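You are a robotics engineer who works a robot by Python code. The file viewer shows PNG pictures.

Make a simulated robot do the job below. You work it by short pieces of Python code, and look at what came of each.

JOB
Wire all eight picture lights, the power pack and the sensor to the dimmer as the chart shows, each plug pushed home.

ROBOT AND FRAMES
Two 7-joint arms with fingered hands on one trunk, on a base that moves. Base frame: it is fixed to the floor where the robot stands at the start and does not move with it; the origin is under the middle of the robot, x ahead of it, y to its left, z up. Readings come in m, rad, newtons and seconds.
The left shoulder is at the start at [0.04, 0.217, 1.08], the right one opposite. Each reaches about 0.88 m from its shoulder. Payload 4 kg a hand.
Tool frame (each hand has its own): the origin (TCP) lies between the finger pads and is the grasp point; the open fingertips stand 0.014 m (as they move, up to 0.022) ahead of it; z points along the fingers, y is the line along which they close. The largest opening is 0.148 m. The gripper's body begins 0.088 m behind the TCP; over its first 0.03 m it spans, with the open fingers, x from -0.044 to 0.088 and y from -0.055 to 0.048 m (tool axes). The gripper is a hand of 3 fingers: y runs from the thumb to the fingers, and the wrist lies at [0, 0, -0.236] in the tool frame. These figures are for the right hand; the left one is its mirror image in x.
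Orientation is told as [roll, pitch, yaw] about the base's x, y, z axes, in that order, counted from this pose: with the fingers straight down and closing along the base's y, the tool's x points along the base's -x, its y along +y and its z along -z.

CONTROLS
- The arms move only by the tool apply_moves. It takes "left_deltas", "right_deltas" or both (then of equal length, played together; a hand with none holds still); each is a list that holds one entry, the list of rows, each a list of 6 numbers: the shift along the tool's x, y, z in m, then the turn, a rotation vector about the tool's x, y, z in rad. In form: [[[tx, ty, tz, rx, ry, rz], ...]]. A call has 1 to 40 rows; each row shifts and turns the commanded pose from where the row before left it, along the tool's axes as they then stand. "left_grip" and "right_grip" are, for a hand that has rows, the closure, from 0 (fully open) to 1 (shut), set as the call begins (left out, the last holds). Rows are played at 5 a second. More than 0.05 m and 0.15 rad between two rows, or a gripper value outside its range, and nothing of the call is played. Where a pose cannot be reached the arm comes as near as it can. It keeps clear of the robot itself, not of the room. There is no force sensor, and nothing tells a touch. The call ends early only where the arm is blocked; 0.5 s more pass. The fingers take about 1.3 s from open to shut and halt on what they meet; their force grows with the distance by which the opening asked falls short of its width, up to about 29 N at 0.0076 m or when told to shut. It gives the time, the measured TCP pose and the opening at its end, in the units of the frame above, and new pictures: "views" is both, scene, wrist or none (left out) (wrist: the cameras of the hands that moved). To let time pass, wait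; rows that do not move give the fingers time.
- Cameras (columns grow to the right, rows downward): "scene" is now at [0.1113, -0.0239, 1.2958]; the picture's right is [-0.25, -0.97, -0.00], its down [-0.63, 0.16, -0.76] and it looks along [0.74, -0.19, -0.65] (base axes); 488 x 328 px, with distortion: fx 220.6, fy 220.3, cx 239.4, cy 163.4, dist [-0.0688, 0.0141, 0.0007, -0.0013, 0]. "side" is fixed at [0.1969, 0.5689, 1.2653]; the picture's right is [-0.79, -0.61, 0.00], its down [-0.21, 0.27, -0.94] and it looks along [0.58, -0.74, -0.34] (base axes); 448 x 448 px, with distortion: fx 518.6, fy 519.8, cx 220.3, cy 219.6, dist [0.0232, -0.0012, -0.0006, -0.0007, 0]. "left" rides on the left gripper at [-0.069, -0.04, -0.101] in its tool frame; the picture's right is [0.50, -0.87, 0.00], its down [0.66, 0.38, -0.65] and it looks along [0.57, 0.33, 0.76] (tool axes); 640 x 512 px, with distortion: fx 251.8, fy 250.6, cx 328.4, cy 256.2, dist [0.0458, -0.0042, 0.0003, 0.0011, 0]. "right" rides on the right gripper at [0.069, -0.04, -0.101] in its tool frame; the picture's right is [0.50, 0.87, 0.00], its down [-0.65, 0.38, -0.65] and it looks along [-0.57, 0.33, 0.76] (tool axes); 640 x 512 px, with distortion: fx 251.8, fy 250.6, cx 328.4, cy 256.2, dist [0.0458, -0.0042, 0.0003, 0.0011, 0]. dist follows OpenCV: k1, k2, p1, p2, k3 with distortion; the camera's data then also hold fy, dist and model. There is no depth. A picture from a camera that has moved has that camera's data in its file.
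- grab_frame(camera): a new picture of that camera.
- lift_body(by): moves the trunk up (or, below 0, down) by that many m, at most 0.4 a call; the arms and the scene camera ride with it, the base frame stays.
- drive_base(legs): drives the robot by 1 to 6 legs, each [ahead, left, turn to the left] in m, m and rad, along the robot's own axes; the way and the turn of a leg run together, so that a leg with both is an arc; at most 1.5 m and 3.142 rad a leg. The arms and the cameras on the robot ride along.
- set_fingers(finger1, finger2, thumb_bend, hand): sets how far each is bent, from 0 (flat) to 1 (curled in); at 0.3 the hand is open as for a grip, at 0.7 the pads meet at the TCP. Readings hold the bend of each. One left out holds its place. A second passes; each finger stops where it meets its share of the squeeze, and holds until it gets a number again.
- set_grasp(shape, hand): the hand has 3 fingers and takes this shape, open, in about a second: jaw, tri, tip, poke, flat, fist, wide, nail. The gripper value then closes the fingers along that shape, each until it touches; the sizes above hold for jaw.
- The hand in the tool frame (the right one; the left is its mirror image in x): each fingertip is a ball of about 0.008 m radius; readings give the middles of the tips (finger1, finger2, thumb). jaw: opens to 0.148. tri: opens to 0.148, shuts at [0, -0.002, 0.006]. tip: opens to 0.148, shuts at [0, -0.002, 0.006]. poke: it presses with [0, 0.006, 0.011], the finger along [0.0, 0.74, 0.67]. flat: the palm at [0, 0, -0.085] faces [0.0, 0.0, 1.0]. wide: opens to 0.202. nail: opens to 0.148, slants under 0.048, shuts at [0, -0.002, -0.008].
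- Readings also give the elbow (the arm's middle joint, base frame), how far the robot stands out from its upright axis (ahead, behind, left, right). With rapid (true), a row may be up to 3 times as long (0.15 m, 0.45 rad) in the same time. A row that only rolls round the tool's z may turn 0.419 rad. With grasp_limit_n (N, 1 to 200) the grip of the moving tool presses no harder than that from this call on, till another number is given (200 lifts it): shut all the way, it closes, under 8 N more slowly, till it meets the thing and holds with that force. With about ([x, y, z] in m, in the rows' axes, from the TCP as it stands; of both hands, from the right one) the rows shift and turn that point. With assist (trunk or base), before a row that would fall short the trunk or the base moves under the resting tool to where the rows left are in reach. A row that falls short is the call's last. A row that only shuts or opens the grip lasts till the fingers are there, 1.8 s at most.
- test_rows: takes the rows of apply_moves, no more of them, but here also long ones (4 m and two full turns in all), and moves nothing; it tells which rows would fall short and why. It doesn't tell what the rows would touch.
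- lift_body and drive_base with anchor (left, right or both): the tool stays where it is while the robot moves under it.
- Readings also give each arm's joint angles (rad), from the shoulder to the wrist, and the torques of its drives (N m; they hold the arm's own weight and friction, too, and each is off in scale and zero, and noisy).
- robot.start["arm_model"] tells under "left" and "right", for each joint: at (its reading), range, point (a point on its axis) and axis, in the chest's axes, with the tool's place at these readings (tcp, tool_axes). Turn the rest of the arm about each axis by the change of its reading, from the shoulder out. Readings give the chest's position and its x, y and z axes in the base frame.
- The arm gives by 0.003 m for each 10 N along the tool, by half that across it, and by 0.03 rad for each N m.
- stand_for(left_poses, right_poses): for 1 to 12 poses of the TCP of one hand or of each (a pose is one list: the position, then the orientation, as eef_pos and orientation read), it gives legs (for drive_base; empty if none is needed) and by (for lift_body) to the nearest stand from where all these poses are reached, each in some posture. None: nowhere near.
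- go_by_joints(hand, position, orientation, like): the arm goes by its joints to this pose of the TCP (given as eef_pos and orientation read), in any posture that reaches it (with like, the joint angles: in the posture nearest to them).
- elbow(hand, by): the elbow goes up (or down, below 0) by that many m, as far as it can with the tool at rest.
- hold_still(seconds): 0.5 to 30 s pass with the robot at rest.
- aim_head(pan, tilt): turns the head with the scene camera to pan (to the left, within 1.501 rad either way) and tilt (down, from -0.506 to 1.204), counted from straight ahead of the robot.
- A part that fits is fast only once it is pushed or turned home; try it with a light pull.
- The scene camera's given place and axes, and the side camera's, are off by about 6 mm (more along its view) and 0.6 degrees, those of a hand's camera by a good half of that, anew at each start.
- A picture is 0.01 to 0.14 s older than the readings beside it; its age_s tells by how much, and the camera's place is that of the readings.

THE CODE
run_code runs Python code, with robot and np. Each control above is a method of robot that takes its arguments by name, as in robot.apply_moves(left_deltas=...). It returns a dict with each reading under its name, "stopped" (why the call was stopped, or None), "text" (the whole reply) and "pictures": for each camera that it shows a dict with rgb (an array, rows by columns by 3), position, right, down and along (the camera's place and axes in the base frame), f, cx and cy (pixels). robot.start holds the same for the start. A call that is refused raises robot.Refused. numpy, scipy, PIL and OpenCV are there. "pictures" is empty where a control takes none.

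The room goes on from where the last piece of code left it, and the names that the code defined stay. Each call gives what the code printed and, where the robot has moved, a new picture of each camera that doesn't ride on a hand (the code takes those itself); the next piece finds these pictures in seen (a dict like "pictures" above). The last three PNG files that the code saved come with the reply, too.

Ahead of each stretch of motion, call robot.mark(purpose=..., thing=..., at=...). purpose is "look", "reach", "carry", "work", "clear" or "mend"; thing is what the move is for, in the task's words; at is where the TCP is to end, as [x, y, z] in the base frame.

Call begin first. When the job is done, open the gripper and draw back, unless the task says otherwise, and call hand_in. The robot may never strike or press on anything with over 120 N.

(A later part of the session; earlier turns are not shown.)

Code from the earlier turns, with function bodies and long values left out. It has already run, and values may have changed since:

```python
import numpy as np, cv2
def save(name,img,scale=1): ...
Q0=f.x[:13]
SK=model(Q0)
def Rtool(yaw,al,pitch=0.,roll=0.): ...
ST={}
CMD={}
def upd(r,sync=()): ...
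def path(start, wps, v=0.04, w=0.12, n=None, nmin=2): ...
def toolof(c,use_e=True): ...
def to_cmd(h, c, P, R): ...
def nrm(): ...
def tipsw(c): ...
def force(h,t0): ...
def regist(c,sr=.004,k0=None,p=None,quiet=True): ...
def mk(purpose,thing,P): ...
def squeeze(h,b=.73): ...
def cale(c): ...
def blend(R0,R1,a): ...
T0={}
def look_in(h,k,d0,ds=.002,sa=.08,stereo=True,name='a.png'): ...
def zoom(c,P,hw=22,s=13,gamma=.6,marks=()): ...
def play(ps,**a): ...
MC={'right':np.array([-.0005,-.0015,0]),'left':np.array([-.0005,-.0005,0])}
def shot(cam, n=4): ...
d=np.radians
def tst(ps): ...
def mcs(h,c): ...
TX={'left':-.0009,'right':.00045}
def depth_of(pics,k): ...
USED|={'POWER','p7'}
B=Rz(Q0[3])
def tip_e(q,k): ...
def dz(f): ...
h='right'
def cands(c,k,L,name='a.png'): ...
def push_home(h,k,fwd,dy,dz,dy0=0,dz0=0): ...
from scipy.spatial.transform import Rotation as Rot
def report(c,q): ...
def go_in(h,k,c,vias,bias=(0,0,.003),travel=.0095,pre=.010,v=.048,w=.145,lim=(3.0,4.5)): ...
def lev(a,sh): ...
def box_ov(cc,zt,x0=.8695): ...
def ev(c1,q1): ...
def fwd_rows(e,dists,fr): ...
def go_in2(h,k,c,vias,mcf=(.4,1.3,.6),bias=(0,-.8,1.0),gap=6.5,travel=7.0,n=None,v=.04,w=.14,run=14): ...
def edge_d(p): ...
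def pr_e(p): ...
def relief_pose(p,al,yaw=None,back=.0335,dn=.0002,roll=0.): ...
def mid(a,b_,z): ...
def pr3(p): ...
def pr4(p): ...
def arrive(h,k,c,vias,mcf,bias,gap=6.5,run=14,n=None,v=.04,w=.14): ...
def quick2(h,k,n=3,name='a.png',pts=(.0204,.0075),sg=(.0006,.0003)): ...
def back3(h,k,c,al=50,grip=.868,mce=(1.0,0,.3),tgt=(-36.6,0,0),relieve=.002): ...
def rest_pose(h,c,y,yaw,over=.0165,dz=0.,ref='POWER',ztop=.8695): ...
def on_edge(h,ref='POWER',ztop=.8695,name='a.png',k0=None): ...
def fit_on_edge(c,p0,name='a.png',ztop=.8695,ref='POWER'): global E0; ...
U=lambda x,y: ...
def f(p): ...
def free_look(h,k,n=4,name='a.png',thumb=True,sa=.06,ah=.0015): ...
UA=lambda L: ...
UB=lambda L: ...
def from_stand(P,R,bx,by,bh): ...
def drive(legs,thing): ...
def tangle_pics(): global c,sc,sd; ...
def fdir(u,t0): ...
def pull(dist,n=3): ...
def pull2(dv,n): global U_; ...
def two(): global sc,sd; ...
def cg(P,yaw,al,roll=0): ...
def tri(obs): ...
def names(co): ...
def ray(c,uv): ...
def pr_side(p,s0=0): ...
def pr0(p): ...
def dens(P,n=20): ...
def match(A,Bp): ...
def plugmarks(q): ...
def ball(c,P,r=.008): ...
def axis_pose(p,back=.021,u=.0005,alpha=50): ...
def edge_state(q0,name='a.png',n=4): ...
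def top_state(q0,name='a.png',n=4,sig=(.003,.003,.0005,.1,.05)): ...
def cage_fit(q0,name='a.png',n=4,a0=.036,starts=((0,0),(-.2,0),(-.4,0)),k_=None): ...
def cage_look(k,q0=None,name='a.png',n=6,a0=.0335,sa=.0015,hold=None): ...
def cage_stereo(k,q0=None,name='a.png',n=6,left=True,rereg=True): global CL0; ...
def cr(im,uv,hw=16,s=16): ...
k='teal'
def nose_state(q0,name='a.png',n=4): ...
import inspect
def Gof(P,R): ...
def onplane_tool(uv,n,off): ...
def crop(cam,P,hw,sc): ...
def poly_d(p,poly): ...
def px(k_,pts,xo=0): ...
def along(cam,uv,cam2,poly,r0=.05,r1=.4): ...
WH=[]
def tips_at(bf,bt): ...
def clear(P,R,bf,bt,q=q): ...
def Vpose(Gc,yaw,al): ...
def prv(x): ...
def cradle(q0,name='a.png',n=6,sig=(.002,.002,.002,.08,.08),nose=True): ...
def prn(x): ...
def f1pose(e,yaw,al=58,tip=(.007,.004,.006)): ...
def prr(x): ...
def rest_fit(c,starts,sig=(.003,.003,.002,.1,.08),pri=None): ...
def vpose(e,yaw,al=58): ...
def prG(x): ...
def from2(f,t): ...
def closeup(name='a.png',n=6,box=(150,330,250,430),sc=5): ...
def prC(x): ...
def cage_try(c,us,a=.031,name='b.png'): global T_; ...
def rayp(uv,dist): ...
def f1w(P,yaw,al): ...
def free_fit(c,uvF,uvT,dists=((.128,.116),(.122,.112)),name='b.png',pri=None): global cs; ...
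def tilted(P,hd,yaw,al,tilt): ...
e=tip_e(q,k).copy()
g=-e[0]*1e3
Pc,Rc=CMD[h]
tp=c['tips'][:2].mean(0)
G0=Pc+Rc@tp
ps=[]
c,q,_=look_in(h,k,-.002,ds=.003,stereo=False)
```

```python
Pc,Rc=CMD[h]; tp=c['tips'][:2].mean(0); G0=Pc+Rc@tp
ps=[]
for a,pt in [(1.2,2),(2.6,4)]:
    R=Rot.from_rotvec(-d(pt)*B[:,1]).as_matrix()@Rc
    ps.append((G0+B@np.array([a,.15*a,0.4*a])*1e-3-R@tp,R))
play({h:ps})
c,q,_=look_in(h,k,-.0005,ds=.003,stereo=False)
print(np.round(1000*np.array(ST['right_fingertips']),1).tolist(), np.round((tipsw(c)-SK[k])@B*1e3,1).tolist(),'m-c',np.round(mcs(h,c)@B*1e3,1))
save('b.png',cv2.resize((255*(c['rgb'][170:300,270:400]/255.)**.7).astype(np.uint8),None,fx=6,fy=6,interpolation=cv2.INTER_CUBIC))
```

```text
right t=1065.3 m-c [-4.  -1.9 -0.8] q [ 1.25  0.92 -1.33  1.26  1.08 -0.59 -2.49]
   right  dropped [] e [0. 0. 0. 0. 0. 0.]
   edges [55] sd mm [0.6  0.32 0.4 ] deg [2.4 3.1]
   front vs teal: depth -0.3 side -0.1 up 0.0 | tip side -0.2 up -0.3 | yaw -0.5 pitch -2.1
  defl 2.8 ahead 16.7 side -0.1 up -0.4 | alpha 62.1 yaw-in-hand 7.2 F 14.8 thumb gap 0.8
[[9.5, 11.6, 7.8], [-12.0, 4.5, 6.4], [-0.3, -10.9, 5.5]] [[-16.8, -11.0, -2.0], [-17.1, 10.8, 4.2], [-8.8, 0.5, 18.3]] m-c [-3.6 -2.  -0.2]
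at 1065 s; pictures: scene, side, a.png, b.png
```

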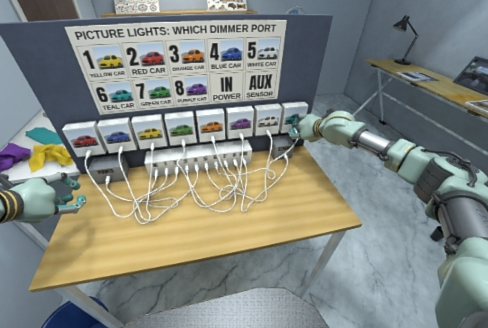

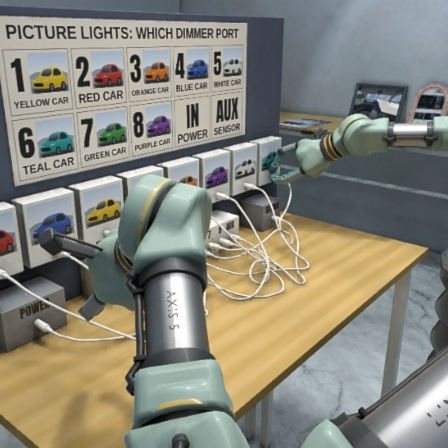

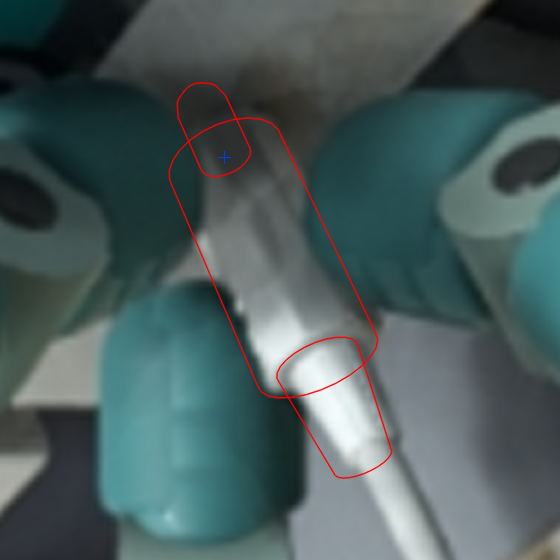

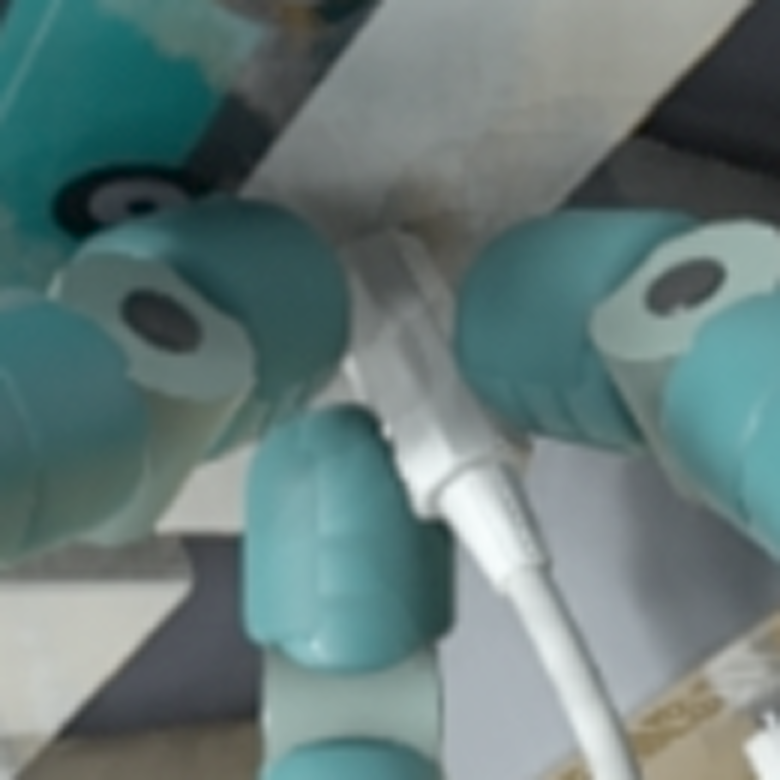

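```python
USED.add(k)
Pc,Rc=CMD[h]
mk('clear','teal light plug',Pc-.035*nrm()+[0,0,.02])
play({h:[(Pc+B@np.array([-a,.25*a,-.15*a])*1e-3,Rc) for a in (2,4)]})
squeeze(h,.635)
Pc,Rc=CMD[h]; tp=np.array([0,.004,.006]); G0=Pc+Rc@tp
Rn=Rtool(d(2),d(45))
wps=[(Pc+B@np.array([-.006,0,.008]),Rc),(G0+B@np.array([-.016,-.002,.026])-blend(Rc,Rn,.5)@tp,blend(Rc,Rn,.5)),(G0+B@np.array([-.03,-.012,.032])-Rn@tp,Rn)]
ps=path(CMD[h],wps,n=5); assert tst({h:ps})
play({h:ps})
c=regist(shot(h,8))
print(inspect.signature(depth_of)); dz('depth_of')
save('b.png',c['rgb'],1.5)
```

```text
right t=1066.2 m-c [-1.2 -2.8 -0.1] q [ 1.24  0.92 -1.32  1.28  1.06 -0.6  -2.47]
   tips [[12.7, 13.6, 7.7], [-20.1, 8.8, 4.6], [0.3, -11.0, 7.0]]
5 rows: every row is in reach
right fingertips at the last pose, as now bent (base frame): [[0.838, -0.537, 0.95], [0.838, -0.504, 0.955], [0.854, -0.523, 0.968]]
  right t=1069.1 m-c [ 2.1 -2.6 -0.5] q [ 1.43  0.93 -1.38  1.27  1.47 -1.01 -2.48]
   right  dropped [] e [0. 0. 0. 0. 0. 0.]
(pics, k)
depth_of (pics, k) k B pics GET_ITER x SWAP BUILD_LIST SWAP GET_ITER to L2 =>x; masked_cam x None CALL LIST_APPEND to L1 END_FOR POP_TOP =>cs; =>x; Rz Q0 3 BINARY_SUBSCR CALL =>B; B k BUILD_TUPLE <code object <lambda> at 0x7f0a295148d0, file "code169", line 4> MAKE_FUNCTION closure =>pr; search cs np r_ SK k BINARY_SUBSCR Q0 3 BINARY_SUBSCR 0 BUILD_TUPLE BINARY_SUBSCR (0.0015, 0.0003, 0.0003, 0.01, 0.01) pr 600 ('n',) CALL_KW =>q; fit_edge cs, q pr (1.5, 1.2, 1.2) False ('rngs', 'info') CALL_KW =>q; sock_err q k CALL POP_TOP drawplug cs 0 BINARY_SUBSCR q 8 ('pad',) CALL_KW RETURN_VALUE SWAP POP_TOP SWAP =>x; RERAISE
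at 1069 s; pictures: scene, side, b.png
```

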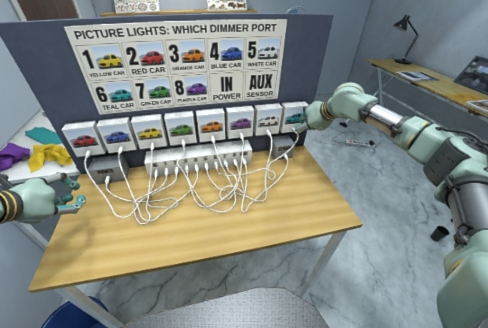

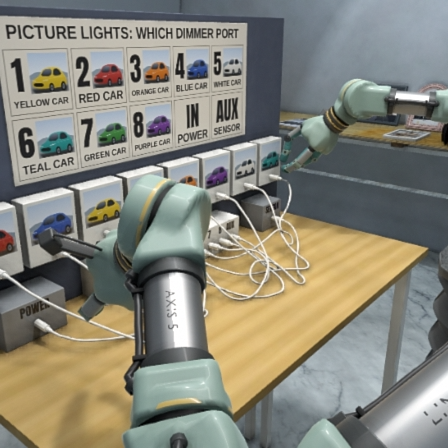

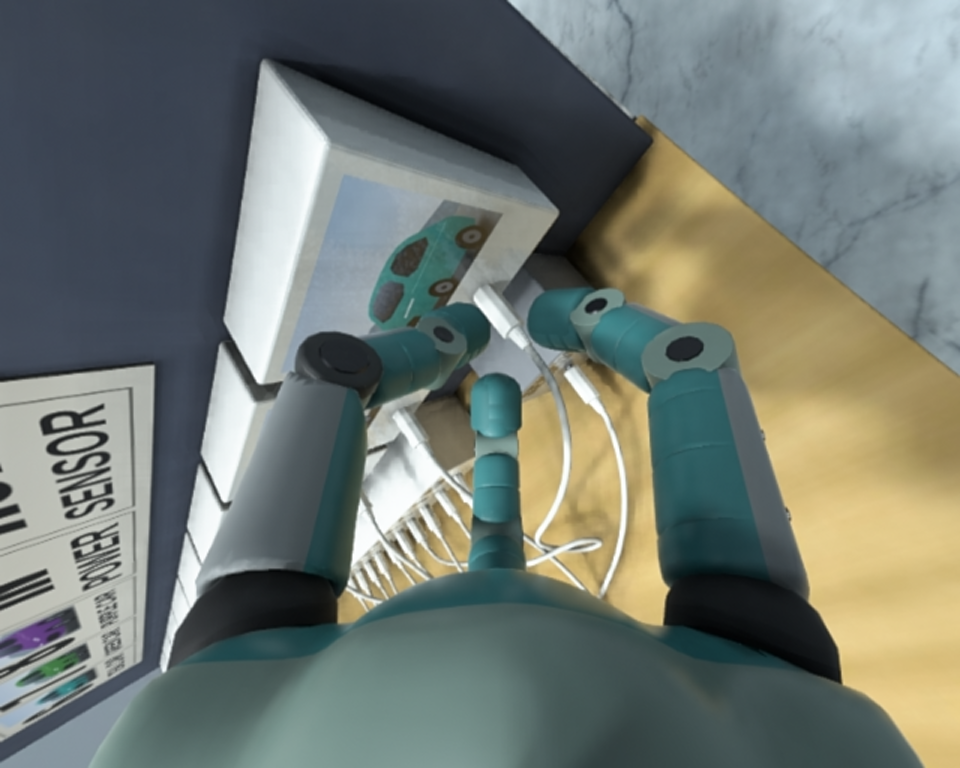

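```python
c=regist(shot(h,24),quiet=False)
ims=[]
for kk in ['teal','SENSOR','white']:
    ims.append(cv2.resize(depth_of([c],kk),(440,440)))
z=[cv2.resize(zoom(c,SK[kk]-.012*nrm(),hw=26,s=9,gamma=.9,marks=[np.array([SK[kk]+B@np.array([0,np.cos(t),np.sin(t)])*.006 for t in np.linspace(0,6.3,30)])]),(440,440)) for kk in ['teal','SENSOR','white']]
save('a.png',np.vstack([np.hstack(ims),np.hstack(z)]))
```

```text
right  dropped [] e [0. 0. 0. 0. 0. 0.]
   front vs teal: depth -0.6 side 0.5 up 0.3 | tip side 0.3 up 0.2 | yaw -0.9 pitch -0.5
   front vs SENSOR: depth -2.5 side 0.2 up 0.1 | tip side -0.0 up -0.0 | yaw -1.2 pitch -0.6
   front vs white: depth 0.3 side -0.3 up -0.4 | tip side -0.2 up -0.2 | yaw 0.7 pitch 1.0
at 1069 s; pictures: a.png
```

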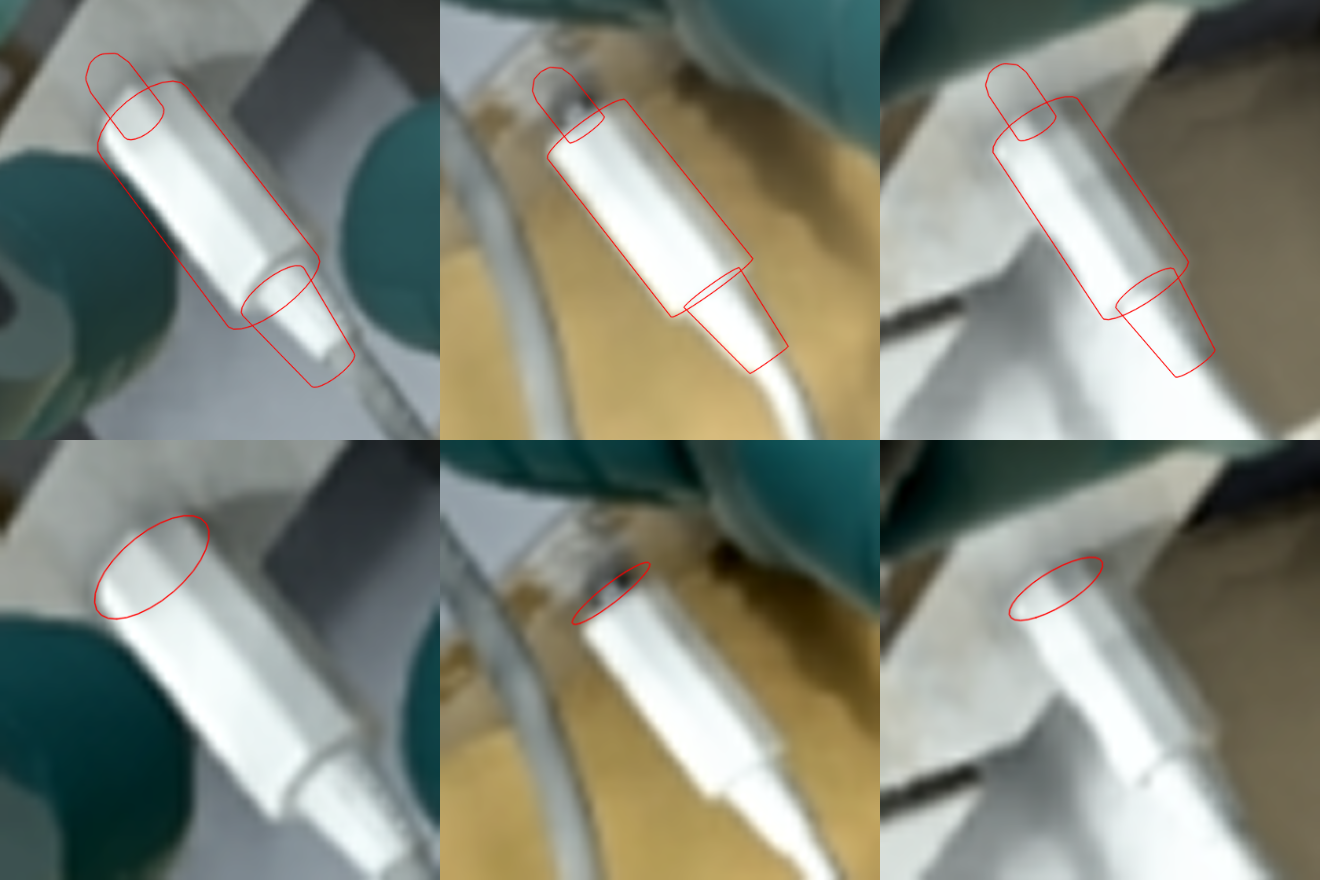

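```python
s=shot('scene',16); sd=shot('side',16)
a,ka=crop(s,[.80,-.44,.86],36,10); b,kb=crop(sd,[.81,-.44,.86],45,8)
save('b.png',np.hstack([a,b]))
for n in ['leave','cands','relief','pinch_pt']:
    print('==',n); dz(n)
print(TX,MC)
```

```text
247 120 10
231 168 8
== leave
leave (jobs, v=0.035, w=0.13, lead={}) BUILD_MAP =>out; dict CMD CALL =>keep; BUILD_MAP =>W; jobs items|self CALL GET_ITER to L3 UNPACK_SEQUENCE =>h; UNPACK_SEQUENCE =>k, wps; k TO_BOOL to L2 ease h, k CALL UNPACK_SEQUENCE out, h =>; =>up, out; h BINARY_SUBSCR -1 BINARY_SUBSCR CMD h =>; up BUILD_LIST wps + W, h =>; to L1 CMD h BINARY_SUBSCR BUILD_LIST 2 * out, h =>; wps, W h =>; to L1 END_FOR POP_TOP sync W, v w, lead ('lead',) CALL_KW =>ps; CMD update|self keep CALL POP_TOP ps GET_ITER h SWAP BUILD_MAP SWAP GET_ITER to L5 =>h, h; out, h BINARY_SUBSCR ps, h BINARY_SUBSCR + MAP_ADD to L4 END_FOR POP_TOP SWAP =>h; RETURN_VALUE SWAP POP_TOP SWAP =>h; RERAISE
== cands
cands (c, k, L, name='a.png') BUILD_LIST =>ims; L GET_ITER to L2 UNPACK_SEQUENCE =>dep, yw; =>pt; cand k, dep yw, pt CALL =>x, ims; append|self cv2 resize|self drawplug cale c CALL x 10 8 ('s', 'pad') CALL_KW (520, 520) CALL CALL POP_TOP print np round|self relief x, k CALL 1000.0 * 1 CALL ' ' ('end',) CALL_KW POP_TOP to L1 END_FOR POP_TOP print 'pinch' np round|self pinch_pt c 'cam' BINARY_SUBSCR c, k CALL 1000.0 * 1 CALL np round|self tipsw c CALL SK k BINARY_SUBSCR - B @ 1000.0 * 1 CALL tolist|self CALL 'm-c' np round|self mcs c 'cam' BINARY_SUBSCR c CALL B @ 1000.0 * 1 CALL defl c CALL rt c 'cam' BINARY_SUBSCR CALL CALL POP_TOP save name np hstack|self ims CALL CALL POP_TOP None
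== relief
relief (q, k) Rz Q0 3 BINARY_SUBSCR CALL T q None 3 BINARY_SLICE 0.033 Rplug q 3 BINARY_SUBSCR q 4 BINARY_SUBSCR CALL None None BUILD_SLICE 0 BUILD_TUPLE BINARY_SUBSCR * - SK k BINARY_SUBSCR - @ RETURN_VALUE
== pinch_pt
pinch_pt (h, c, k) toolof c CALL UNPACK_SEQUENCE =>Pt, Rt; Rz Q0 3 BINARY_SUBSCR CALL T Pt, Rt TX h BINARY_SUBSCR 0.0022 0.005 BUILD_LIST @ + SK k BINARY_SUBSCR - @ RETURN_VALUE
{'left': -0.0009, 'right': 0.00045} {'right': array([-0.0005, -0.0015,  0.    ]), 'left': array([ 0.0003,  0.0012, -0.0005])}
at 1069 s; pictures: b.png
```

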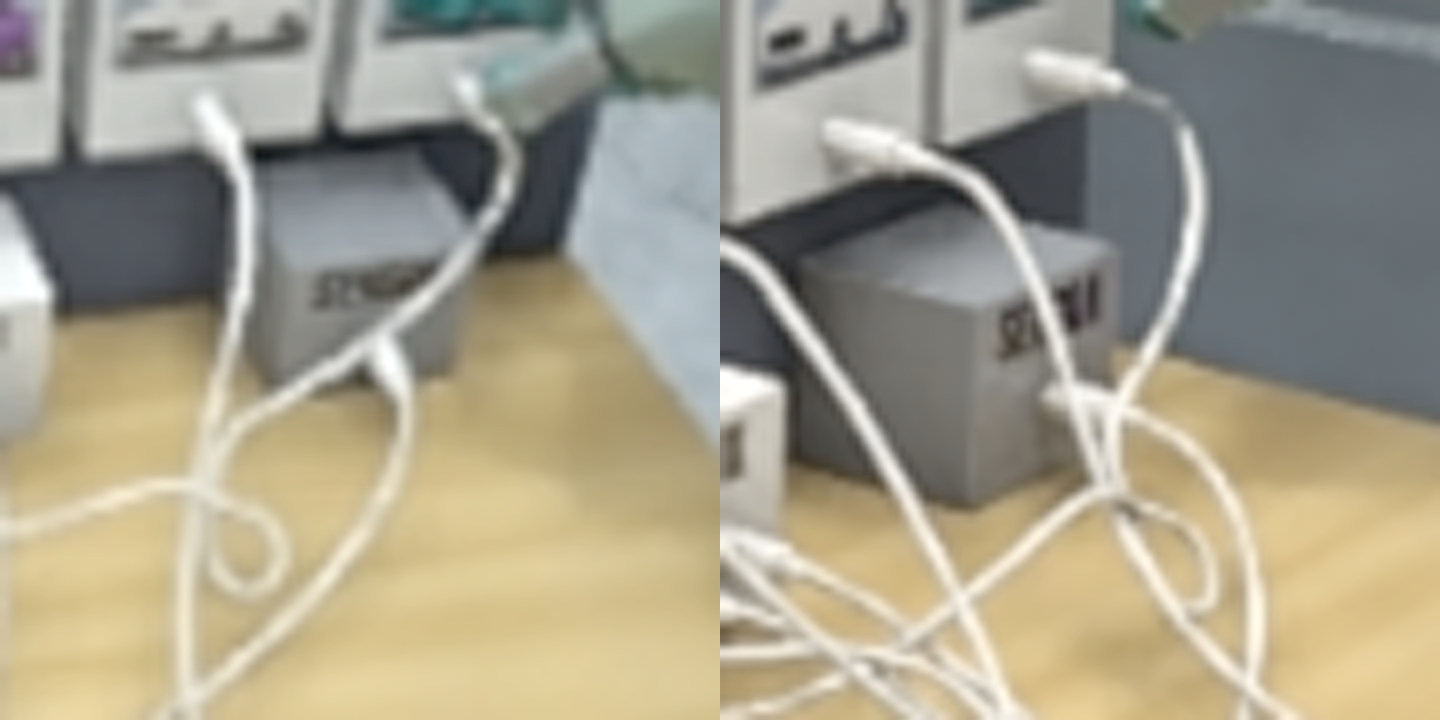

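```python
cc=cale(c)
ps_s=px(ka,[(470,90),(490,115),(512,160),(500,210),(460,265),(400,325),(330,370),(260,410),(225,440),(205,490)])
ps_d=px(kb,[(1090,75),(1130,88),(1175,115),(1195,170),(1195,240),(1175,310),(1145,370),(1118,420),(1108,480)],720)
TC=[]
for uv in [(528,348),(550,378),(565,415),(569,455),(560,500),(540,535)]:
    uv=np.array(uv)/1.5
    a1=along(cc,uv,s,ps_s,.1,.33); a2=along(cc,uv,sd,ps_d,.1,.33); TC.append((a1[0]+a2[0])/2); print(np.round(a1[0],4),round(a1[1],2),np.round(a2[0],4),round(a2[1],2))
off=np.array([.013,-.009,-.013])
TC2=np.array([along(s,uv,sd,ps_d,.6,1.1)[0]+off for uv in ps_s[1:]]); print(np.round(TC2,3))
WHc=np.array(WH)+off; WHc[-2:,2]+=.004
def hand_caps(P,R,bf=.64):
    caps=[]
    rt=.0081+(.7-bf)*.2
    for ang in (30,150,270):
        e=np.array([np.cos(d(ang)),np.sin(d(ang)),0]); z=np.array([0,0,1.])
        pts=[e*rt+z*.006,e*(rt+.017)-z*.009,e*.050-z*.041,e*.039-z*.088]
        for a_,b_,r_ in zip(pts[:-1],pts[1:],(.0095,.0105,.012)): caps.append((P+R@a_,P+R@b_,r_,ang))
    caps.append((P+R@np.array([0,0,-.125]),P+R@np.array([0,0,-.24]),.048,'palm'))
    caps.append((P+R@np.array([.03,-.017,-.13]),P+R@np.array([.08,-.046,-.112]),.022,'cam'))
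    return caps
def cord_clear(P,R,cord,bf=.64):
    cord=np.array(cord); pts=np.vstack([np.linspace(a_,b_,8) for a_,b_ in zip(cord[:-1],cord[1:])])
    o={}
    for a_,b_,r_,nm in hand_caps(P,R,bf):
        t=np.clip((pts-a_)@(b_-a_)/((b_-a_)@(b_-a_)),0,1); dd=np.linalg.norm(pts-a_-t[:,None]*(b_-a_),axis=1).min()-r_-.002
        o[nm]=min(o.get(nm,9),dd)
    return {n:int(round(v*1e3)) for n,v in o.items()}
def low(P,R,bf=.64): return round(min(min(a_[2],b_[2])-r_ for a_,b_,r_,nm in hand_caps(P,R,bf))-.7995,3)
def at_relief(kk,back,yaw=0,al=50,roll=0):
    R=Rot.from_rotvec(d(roll)*nrm()).as_matrix()@Rtool(Q0[3]+d(yaw),d(al))
    return SK[kk]-back*nrm()-R@np.array([0.00045,.0022,.005]),R
for yaw,al,roll in [(0,50,0),(0,50,20),(0,50,30),(12,50,20),(0,60,15),(20,45,25)]:
    P,R=at_relief('SENSOR',.036,yaw,al,roll); print(yaw,al,roll,cord_clear(P,R,TC),cord_clear(P,R,TC2),cord_clear(P,R,WHc),low(P,R))
```

```text
[ 0.8536 -0.5091  0.9147] 0.01 [ 0.8495 -0.5155  0.9258] 0.06
[ 0.8652 -0.4373  0.7944] 0.0 [ 0.8335 -0.5124  0.9227] 0.02
[ 0.822  -0.4818  0.8841] 0.01 [ 0.8177 -0.5025  0.9169] 0.01
[ 0.8034 -0.4747  0.8951] 1.14 [ 0.8029 -0.4854  0.9102] 0.04
[ 0.7885 -0.4632  0.91  ] 0.44 [ 0.7851 -0.4156  0.8541] 0.0
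[ 0.7765 -0.4076  0.8815] 0.0 [ 0.781  -0.4475  0.9205] 0.02
[[ 0.86  -0.506  0.919]
 [ 0.836 -0.505  0.915]
 [ 0.818 -0.493  0.907]
 [ 0.802 -0.471  0.898]
 [ 0.788 -0.444  0.887]
 [ 0.774 -0.412  0.884]
 [ 0.763 -0.383  0.881]
 [ 0.765 -0.372  0.869]
 [ 0.763 -0.366  0.849]]
0 50 0 {30: 43, 150: 28, 270: -8, 'palm': 25, 'cam': 60} {30: 62, 150: 25, 270: -9, 'palm': 30, 'cam': 64} {30: 110, 150: 45, 270: 62, 'palm': 68, 'cam': 117} 0.014
0 50 20 {30: 45, 150: 18, 270: -5, 'palm': 37, 'cam': 72} {30: 71, 150: 19, 270: -1, 'palm': 39, 'cam': 77} {30: 110, 150: 46, 270: 85, 'palm': 89, 'cam': 142} 0.005
0 50 30 {30: 47, 150: 14, 270: 5, 'palm': 42, 'cam': 80} {30: 72, 150: 16, 270: 10, 'palm': 45, 'cam': 85} {30: 110, 150: 49, 270: 92, 'palm': 100, 'cam': 153} 0.0
12 50 20 {30: 43, 150: 27, 270: -5, 'palm': 42, 'cam': 77} {30: 72, 150: 30, 270: 0, 'palm': 46, 'cam': 79} {30: 111, 150: 59, 270: 82, 'palm': 103, 'cam': 153} 0.004
0 60 15 {30: 44, 150: 30, 270: -3, 'palm': 44, 'cam': 79} {30: 71, 150: 29, 270: 0, 'palm': 44, 'cam': 83} {30: 111, 150: 46, 270: 81, 'palm': 85, 'cam': 137} 0.004
20 45 25 {30: 43, 150: 29, 270: -3, 'palm': 44, 'cam': 80} {30: 73, 150: 33, 270: 3, 'palm': 48, 'cam': 79} {30: 111, 150: 66, 270: 83, 'palm': 116, 'cam': 163} 0.002
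at 1069 s; pictures: none, as the robot has not moved
```

```python
k='SENSOR'
Pf,Rf=at_relief(k,.0345,3,48,18)
Pt,Rt=toolof(c); mc0=mcs(h,c)
rel_=[(B@np.array([-.034,-.040,.098]),.35),(B@np.array([-.032,-.016,.04]),.85),(B@np.array([-.022,-.001,.007]),1),(np.zeros(3),1)]
wt=[(Pf+o,blend(Rt,Rf,a)) for o,a in rel_]
for P,R in path((Pt,Rt),wt,n=12): print(np.round(P,3),min(cord_clear(P,R,TC2).values()),min(cord_clear(P,R,WHc).values()),low(P,R),end=' | ')
wps=[]
for P,R in wt:
    P_,R_=to_cmd(h,c,P,R); wps.append((P_+mc0-B@np.array([.8,-1.5,1.0])*1e-3,R_))
ps=path(CMD[h],wps,n=12); assert tst({h:ps})
mk('reach','sensor plug: strain relief',ps[-1][0])
play({h:ps},right_grip=.86)
c=regist(shot(h,6))
cands(c,k,[(-.004,0,0),(-.0025,0,0),(0,0,0)])
save('b.png',c['rgb'],1.3)
```

```text
[ 0.832 -0.524  0.961] 25 91 0.141 | [ 0.811 -0.522  0.956] 28 95 0.135 | [ 0.793 -0.52   0.947] 31 97 0.126 | [ 0.783 -0.516  0.938] 31 96 0.115 | [ 0.781 -0.512  0.926] 25 91 0.103 | [ 0.782 -0.505  0.91 ] 15 82 0.087 | [ 0.782 -0.498  0.892] 7 73 0.067 | [ 0.784 -0.49   0.874] 4 66 0.048 | [ 0.787 -0.481  0.856] 3 60 0.029 | [ 0.793 -0.475  0.842] 4 55 0.014 | [ 0.806 -0.475  0.836] -2 51 0.008 | [ 0.816 -0.475  0.834] -4 48 0.006 | 12 rows: every row is in reach
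right fingertips at the last pose, as now bent (base frame): [[0.815, -0.488, 0.816], [0.814, -0.454, 0.827], [0.83, -0.476, 0.838]]
  right t=1072.1 m-c [ 2.7 -0.7  1.4] q [ 1.12  0.94 -1.36  1.32  1.35 -0.55 -2.42]
   right  dropped [] e [0. 0. 0. 0. 0. 0.]
[-37.   0.   0.] [-35.5   0.    0. ] [-33.   0.   0.] pinch [-35.5   1.4  -1.4] [[-38.5, -11.6, -11.7], [-39.8, 19.0, -2.7], [-21.0, -1.5, 13.5]] m-c [-0.1 -0.  -0.3] 0.1 r [18.3 18.7] t [ 0.1 -0.2] z [6.2 6.9]
at 1072 s; pictures: scene, side, a.png, b.png
```

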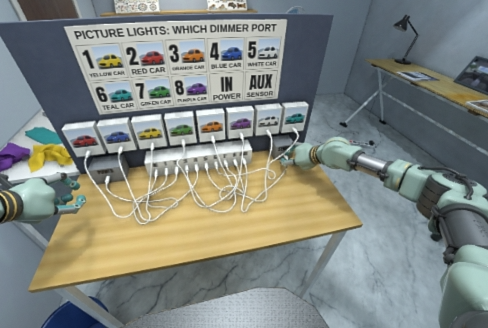

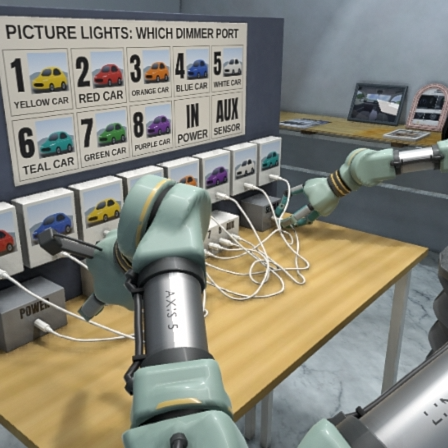

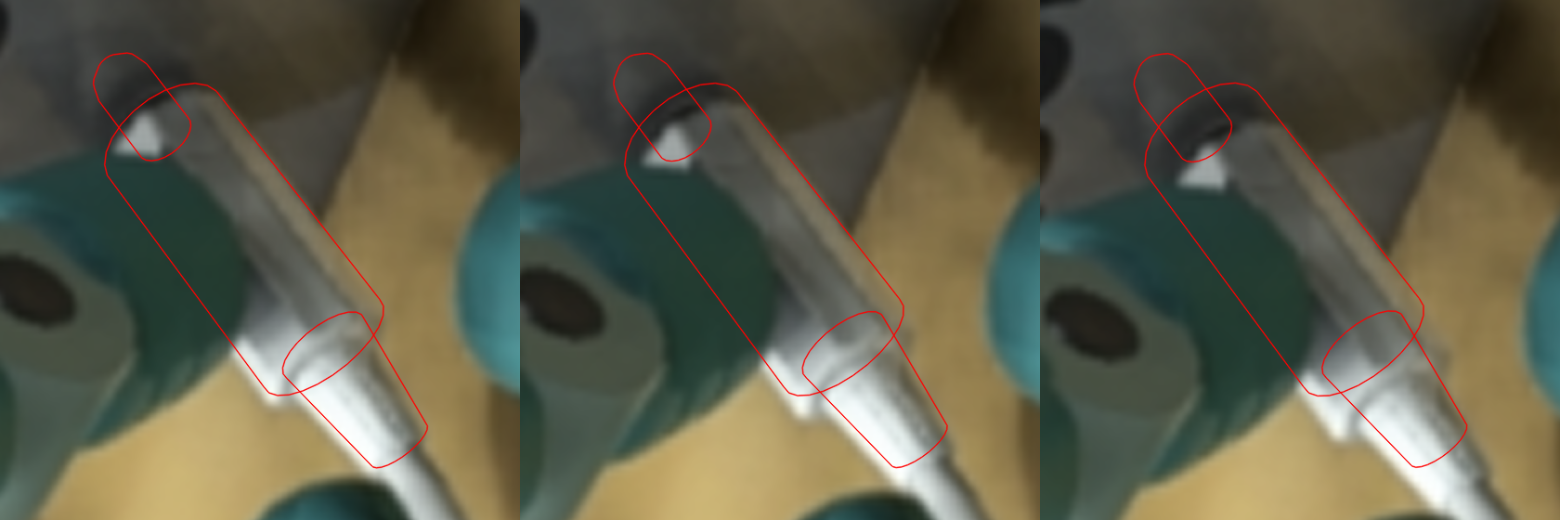

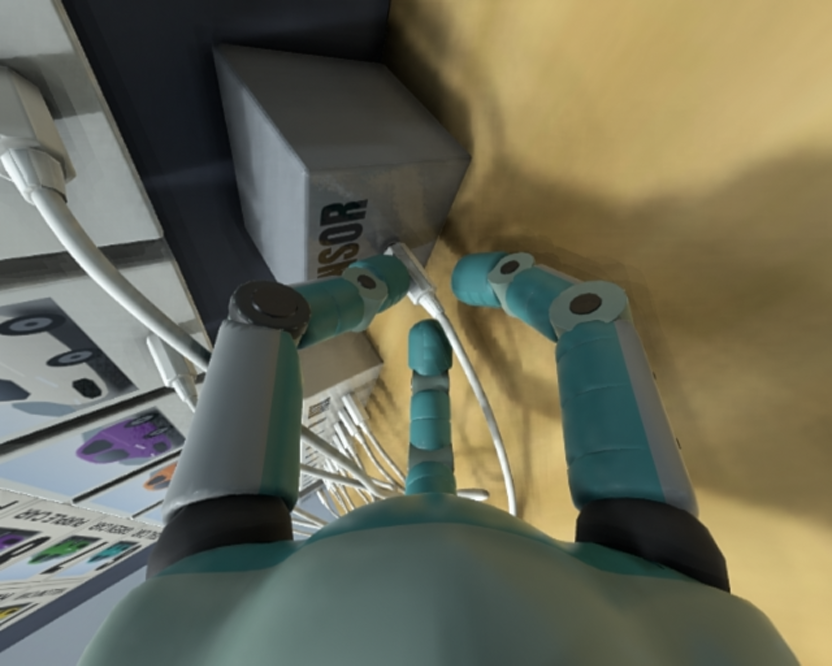

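```python
Pc,Rc=CMD[h]
play({h:[(Pc+B@np.array([-.3,-1.5,2.0])*1e-3,Rc)]})
squeeze(h)
c=regist(shot(h,6))
cands(c,k,[(-.0055,0,0),(-.004,0,0),(-.0025,0,0)])
```

```text
right t=1072.8 m-c [ 3.6 -2.4  0.3] q [ 1.13  0.94 -1.36  1.31  1.36 -0.55 -2.43]
   tips [[8.4, 3.1, 5.1], [-8.1, 2.6, 5.4], [-0.6, -18.7, 5.5]]
   right  dropped [] e [0. 0. 0. 0. 0. 0.]
[-38.5   0.    0. ] [-37.   0.   0.] [-35.5   0.    0. ] pinch [-34.1  -1.5   0.8] [[-34.2, -8.9, -2.3], [-34.5, 6.8, 2.9], [-19.6, -4.4, 15.7]] m-c [ 1.6 -1.5 -0.1] 1.8 r [8.8 8.3] t [1.5 1.8] z [5.1 5.4]
at 1074 s; pictures: scene, side, a.png
```

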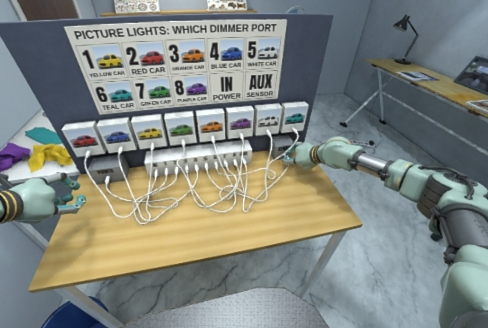

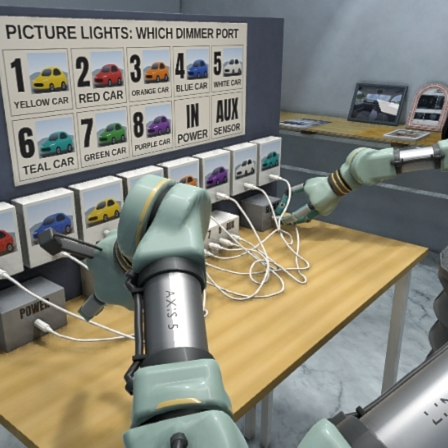

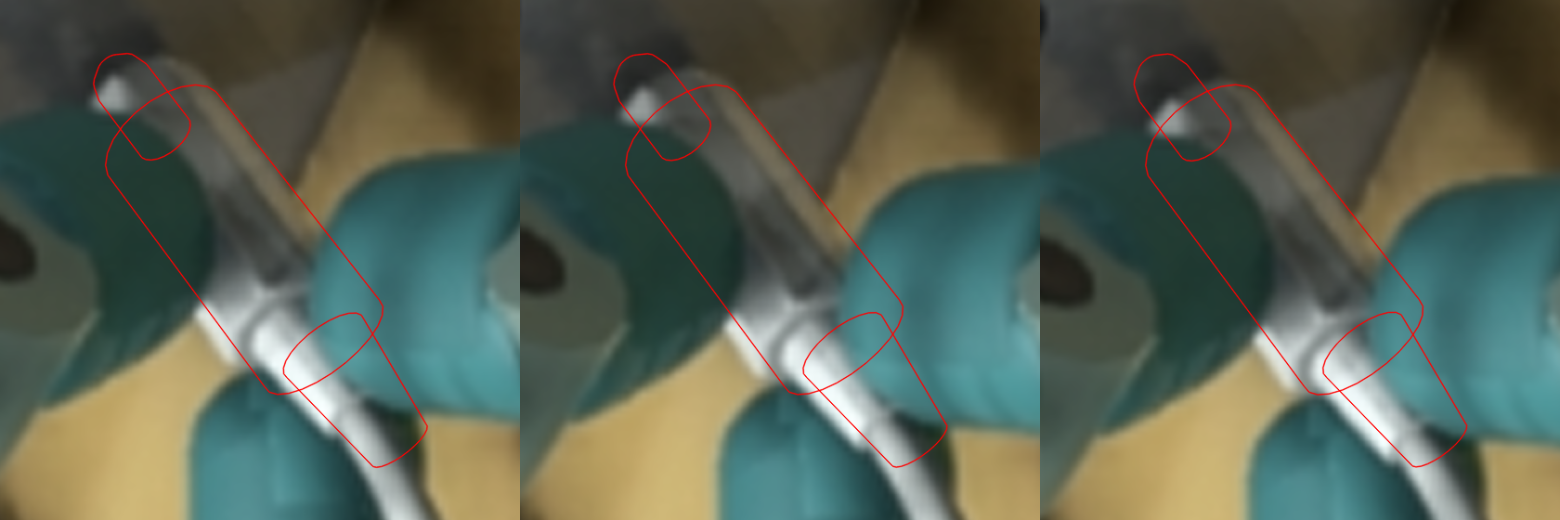

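```python
c=push_home(h,k,7.5,-.3,0)
save('b.png',cv2.resize((255*(c['rgb'][150:280,260:390]/255.)**.6).astype(np.uint8),None,fx=6,fy=6,interpolation=cv2.INTER_CUBIC))
```

```text
right t=1076.0 m-c [-3.  -2.8 -1.4] q [ 1.13  0.93 -1.36  1.28  1.4  -0.55 -2.48]
   right  dropped [] e [0. 0. 0. 0. 0. 0.]
F 10.2
[-37.   0.   0.] [-34.5   0.    0. ] [-33.   0.   0.] pinch [-31.3  -3.1  -0.2] [[-31.9, -10.1, -0.5], [-33.9, 5.1, 2.3], [-15.3, -6.7, 15.1]] m-c [-3.1 -2.8 -1.1] 1.9 r [7. 9.] t [2.3 0.8] z [3.1 3.5]
at 1076 s; pictures: scene, side, a.png, b.png
```

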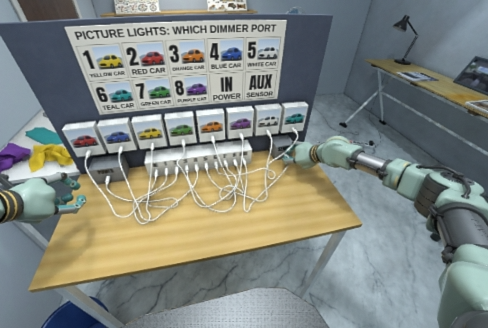

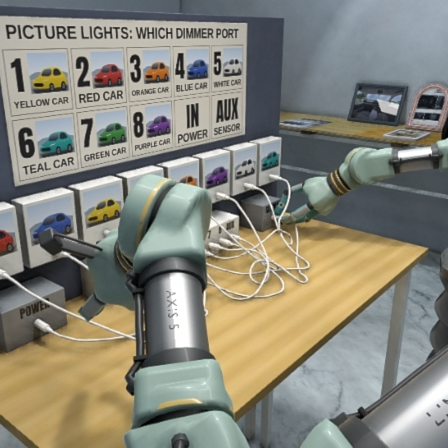

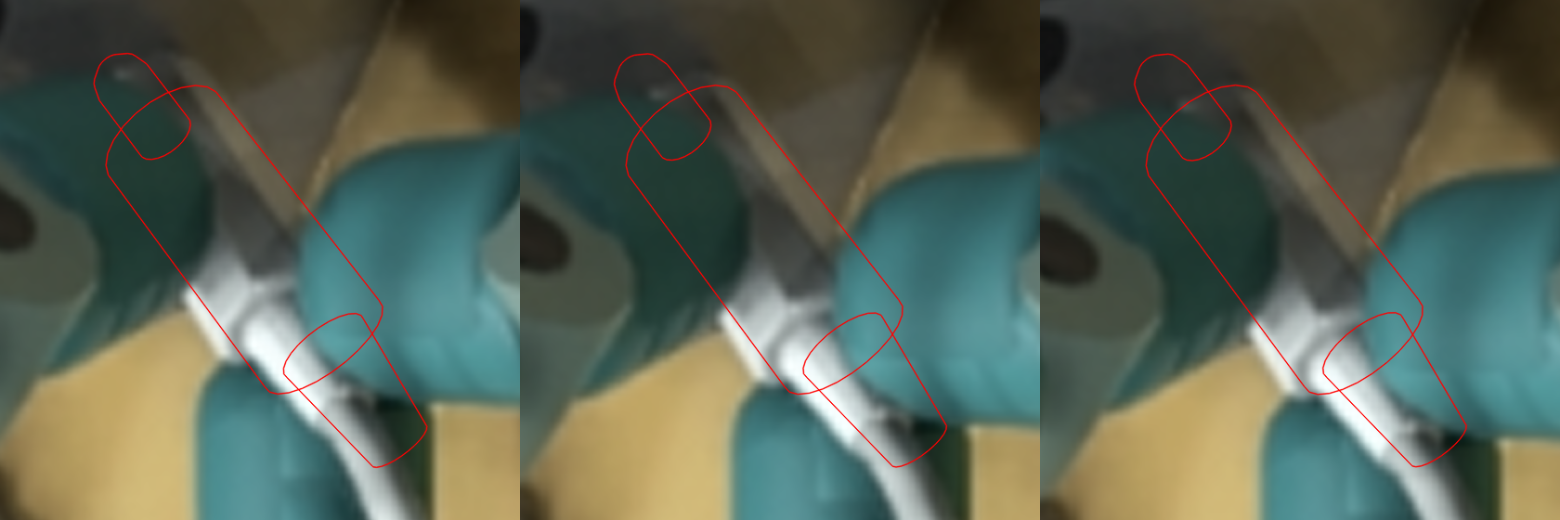

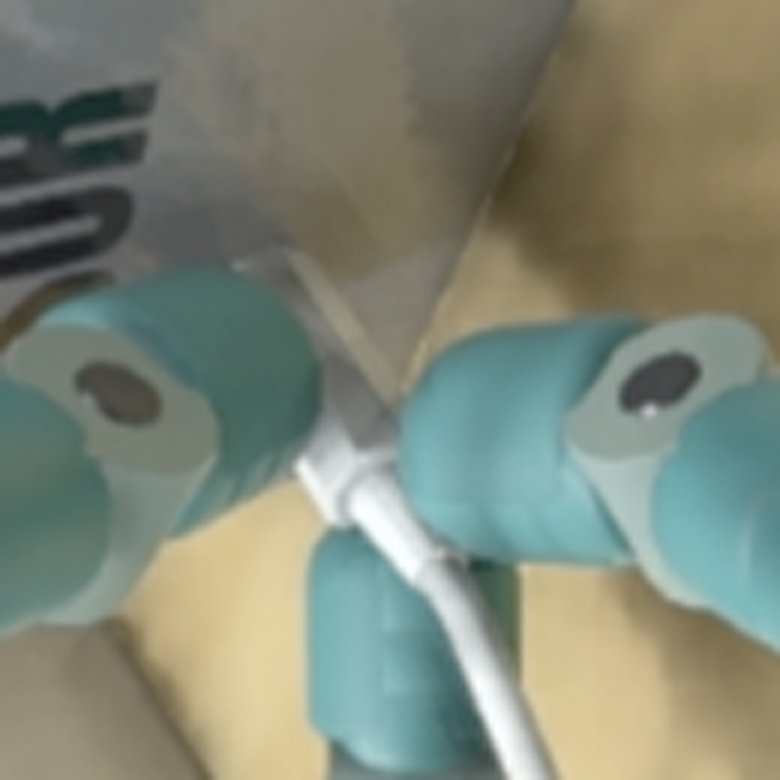

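```python
Pc,Rc=CMD[h]
play({h:[(Pc+B@np.array([a,.7*a,0])*1e-3,Rc) for a in (1.1,2.2)]})
c=regist(shot(h,6)); print('F',force(h,T0[h]))
cands(c,k,[(-.004,0,0),(-.0015,0,0),(0,0,0)])
dz('ease')
```

```text
right t=1076.7 m-c [-4.2 -4.  -0.1] q [ 1.13  0.92 -1.36  1.28  1.4  -0.55 -2.47]
   right  dropped [] e [0. 0. 0. 0. 0. 0.]
F 12.2
[-37.   0.   0.] [-34.5   0.    0. ] [-33.   0.   0.] pinch [-30.5  -0.3   1. ] [[-31.1, -7.3, 0.6], [-32.6, 6.6, 3.6], [-14.5, -3.9, 16.3]] m-c [-4.5 -1.5 -0. ] 1.9 r [7.  7.7] t [2.3 0.9] z [3.1 3.4]
ease (h, k) CMD h BINARY_SUBSCR UNPACK_SEQUENCE =>Pc, Rc; meas h CALL 0 BINARY_SUBSCR Pc - nrm CALL @ =>mc, Pc; mc 0.003 - nrm CALL * + =>A; Pc, A 2 * + 3 / Rc BUILD_TUPLE A, Rc BUILD_TUPLE BUILD_LIST A 0.017 nrm CALL * - BUILD_LIST (0, 0, 0.015) LIST_EXTEND + Rc BUILD_TUPLE BUILD_TUPLE RETURN_VALUE
at 1077 s; pictures: scene, side, a.png
```

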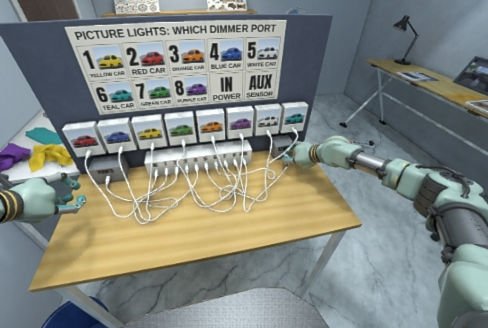

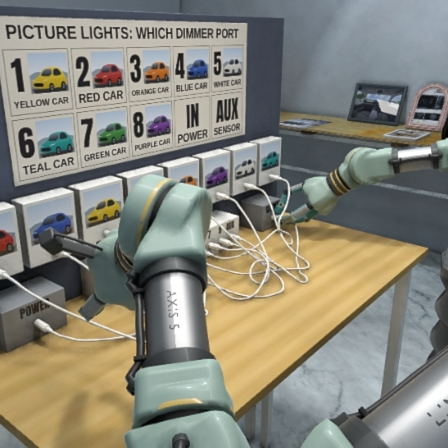

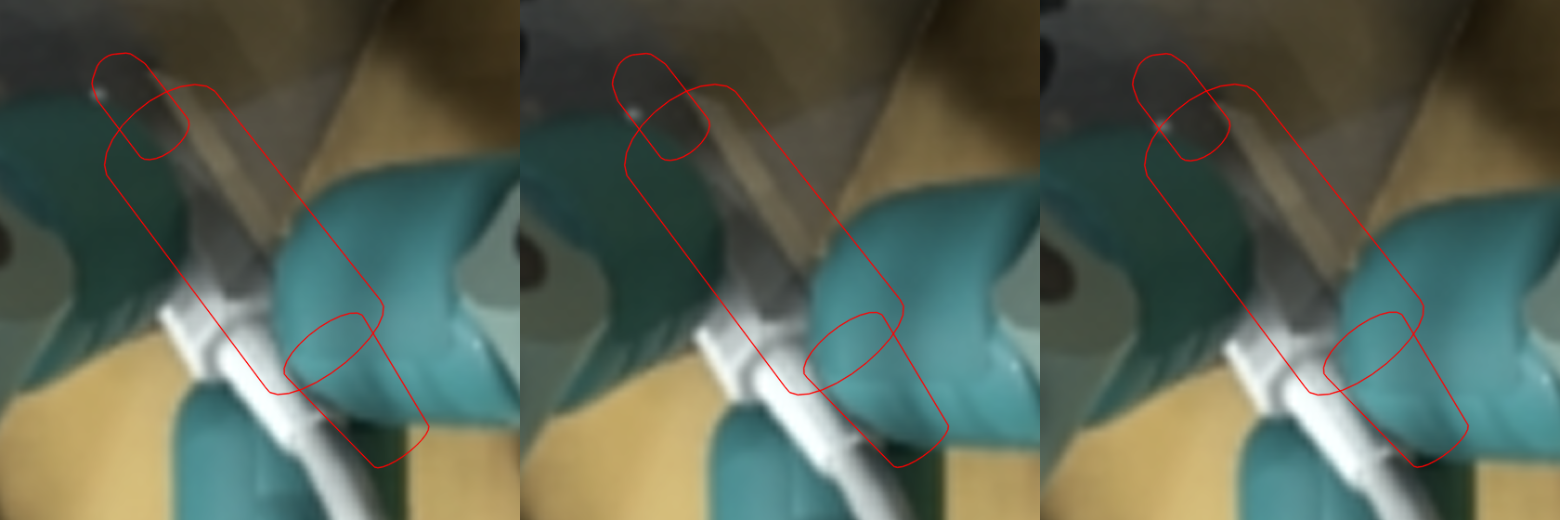

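```python
def campose(hh,C,yaw,al):
    R=Rtool(d(yaw),d(al)); t=np.array([.069 if hh=='right' else -.069,-.04,-.101])
    return np.array(C)-R@t,R
Pc,Rc=CMD[h]
es=[(Pc-nrm()*a*1e-3,Rc) for a in (4,7)]
A=es[-1][0]
P1,R1=campose(h,[.848,-.43,1.085],22,22)
wps=[(A+B@np.array([-.018,-.001,.006]),Rc),(A+B@np.array([-.03,-.016,.04]),blend(Rc,R1,.1)),(A+B@np.array([-.034,-.034,.10]),blend(Rc,R1,.4)),(np.array([.795,-.46,.968]),blend(Rc,R1,.75)),(P1,R1)]
ps=path(es[-1],wps,v=.022,w=.09)
print(len(ps),np.round(P1,3))
for P,R in ps: print(np.round(P,3),min(cord_clear(P,R,TC2).values()),min(cord_clear(P,R,WHc).values()),round(max(max(a_[0],b_[0])+r_ for a_,b_,r_,nm in hand_caps(P,R)),3),end=' | ')
print(tst({h:es+ps}))
```

```text
15 [ 0.823 -0.366  0.976]
[ 0.807 -0.474  0.837] -5 49 0.836 | [ 0.796 -0.476  0.846] -1 54 0.825 | [ 0.789 -0.485  0.865] -2 61 0.819 | [ 0.786 -0.493  0.885] 1 68 0.817 | [ 0.784 -0.5    0.906] 7 79 0.817 | [ 0.783 -0.506  0.926] 22 90 0.817 | [ 0.783 -0.505  0.941] 33 93 0.818 | [ 0.787 -0.491  0.955] 39 85 0.823 | [ 0.792 -0.47   0.965] 43 73 0.83 | [ 0.797 -0.451  0.97 ] 48 63 0.835 | [ 0.803 -0.433  0.972] 55 56 0.841 | [ 0.808 -0.414  0.974] 65 52 0.851 | [ 0.814 -0.394  0.976] 75 48 0.861 | [ 0.82  -0.375  0.976] 84 46 0.871 | [ 0.823 -0.366  0.976] 89 47 0.875 | 17 rows: every row is in reach
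right fingertips at the last pose, as now bent (base frame): [[0.826, -0.374, 0.974], [0.82, -0.362, 0.973], [0.843, -0.36, 0.979]]
True
at 1077 s; pictures: scene, side
```

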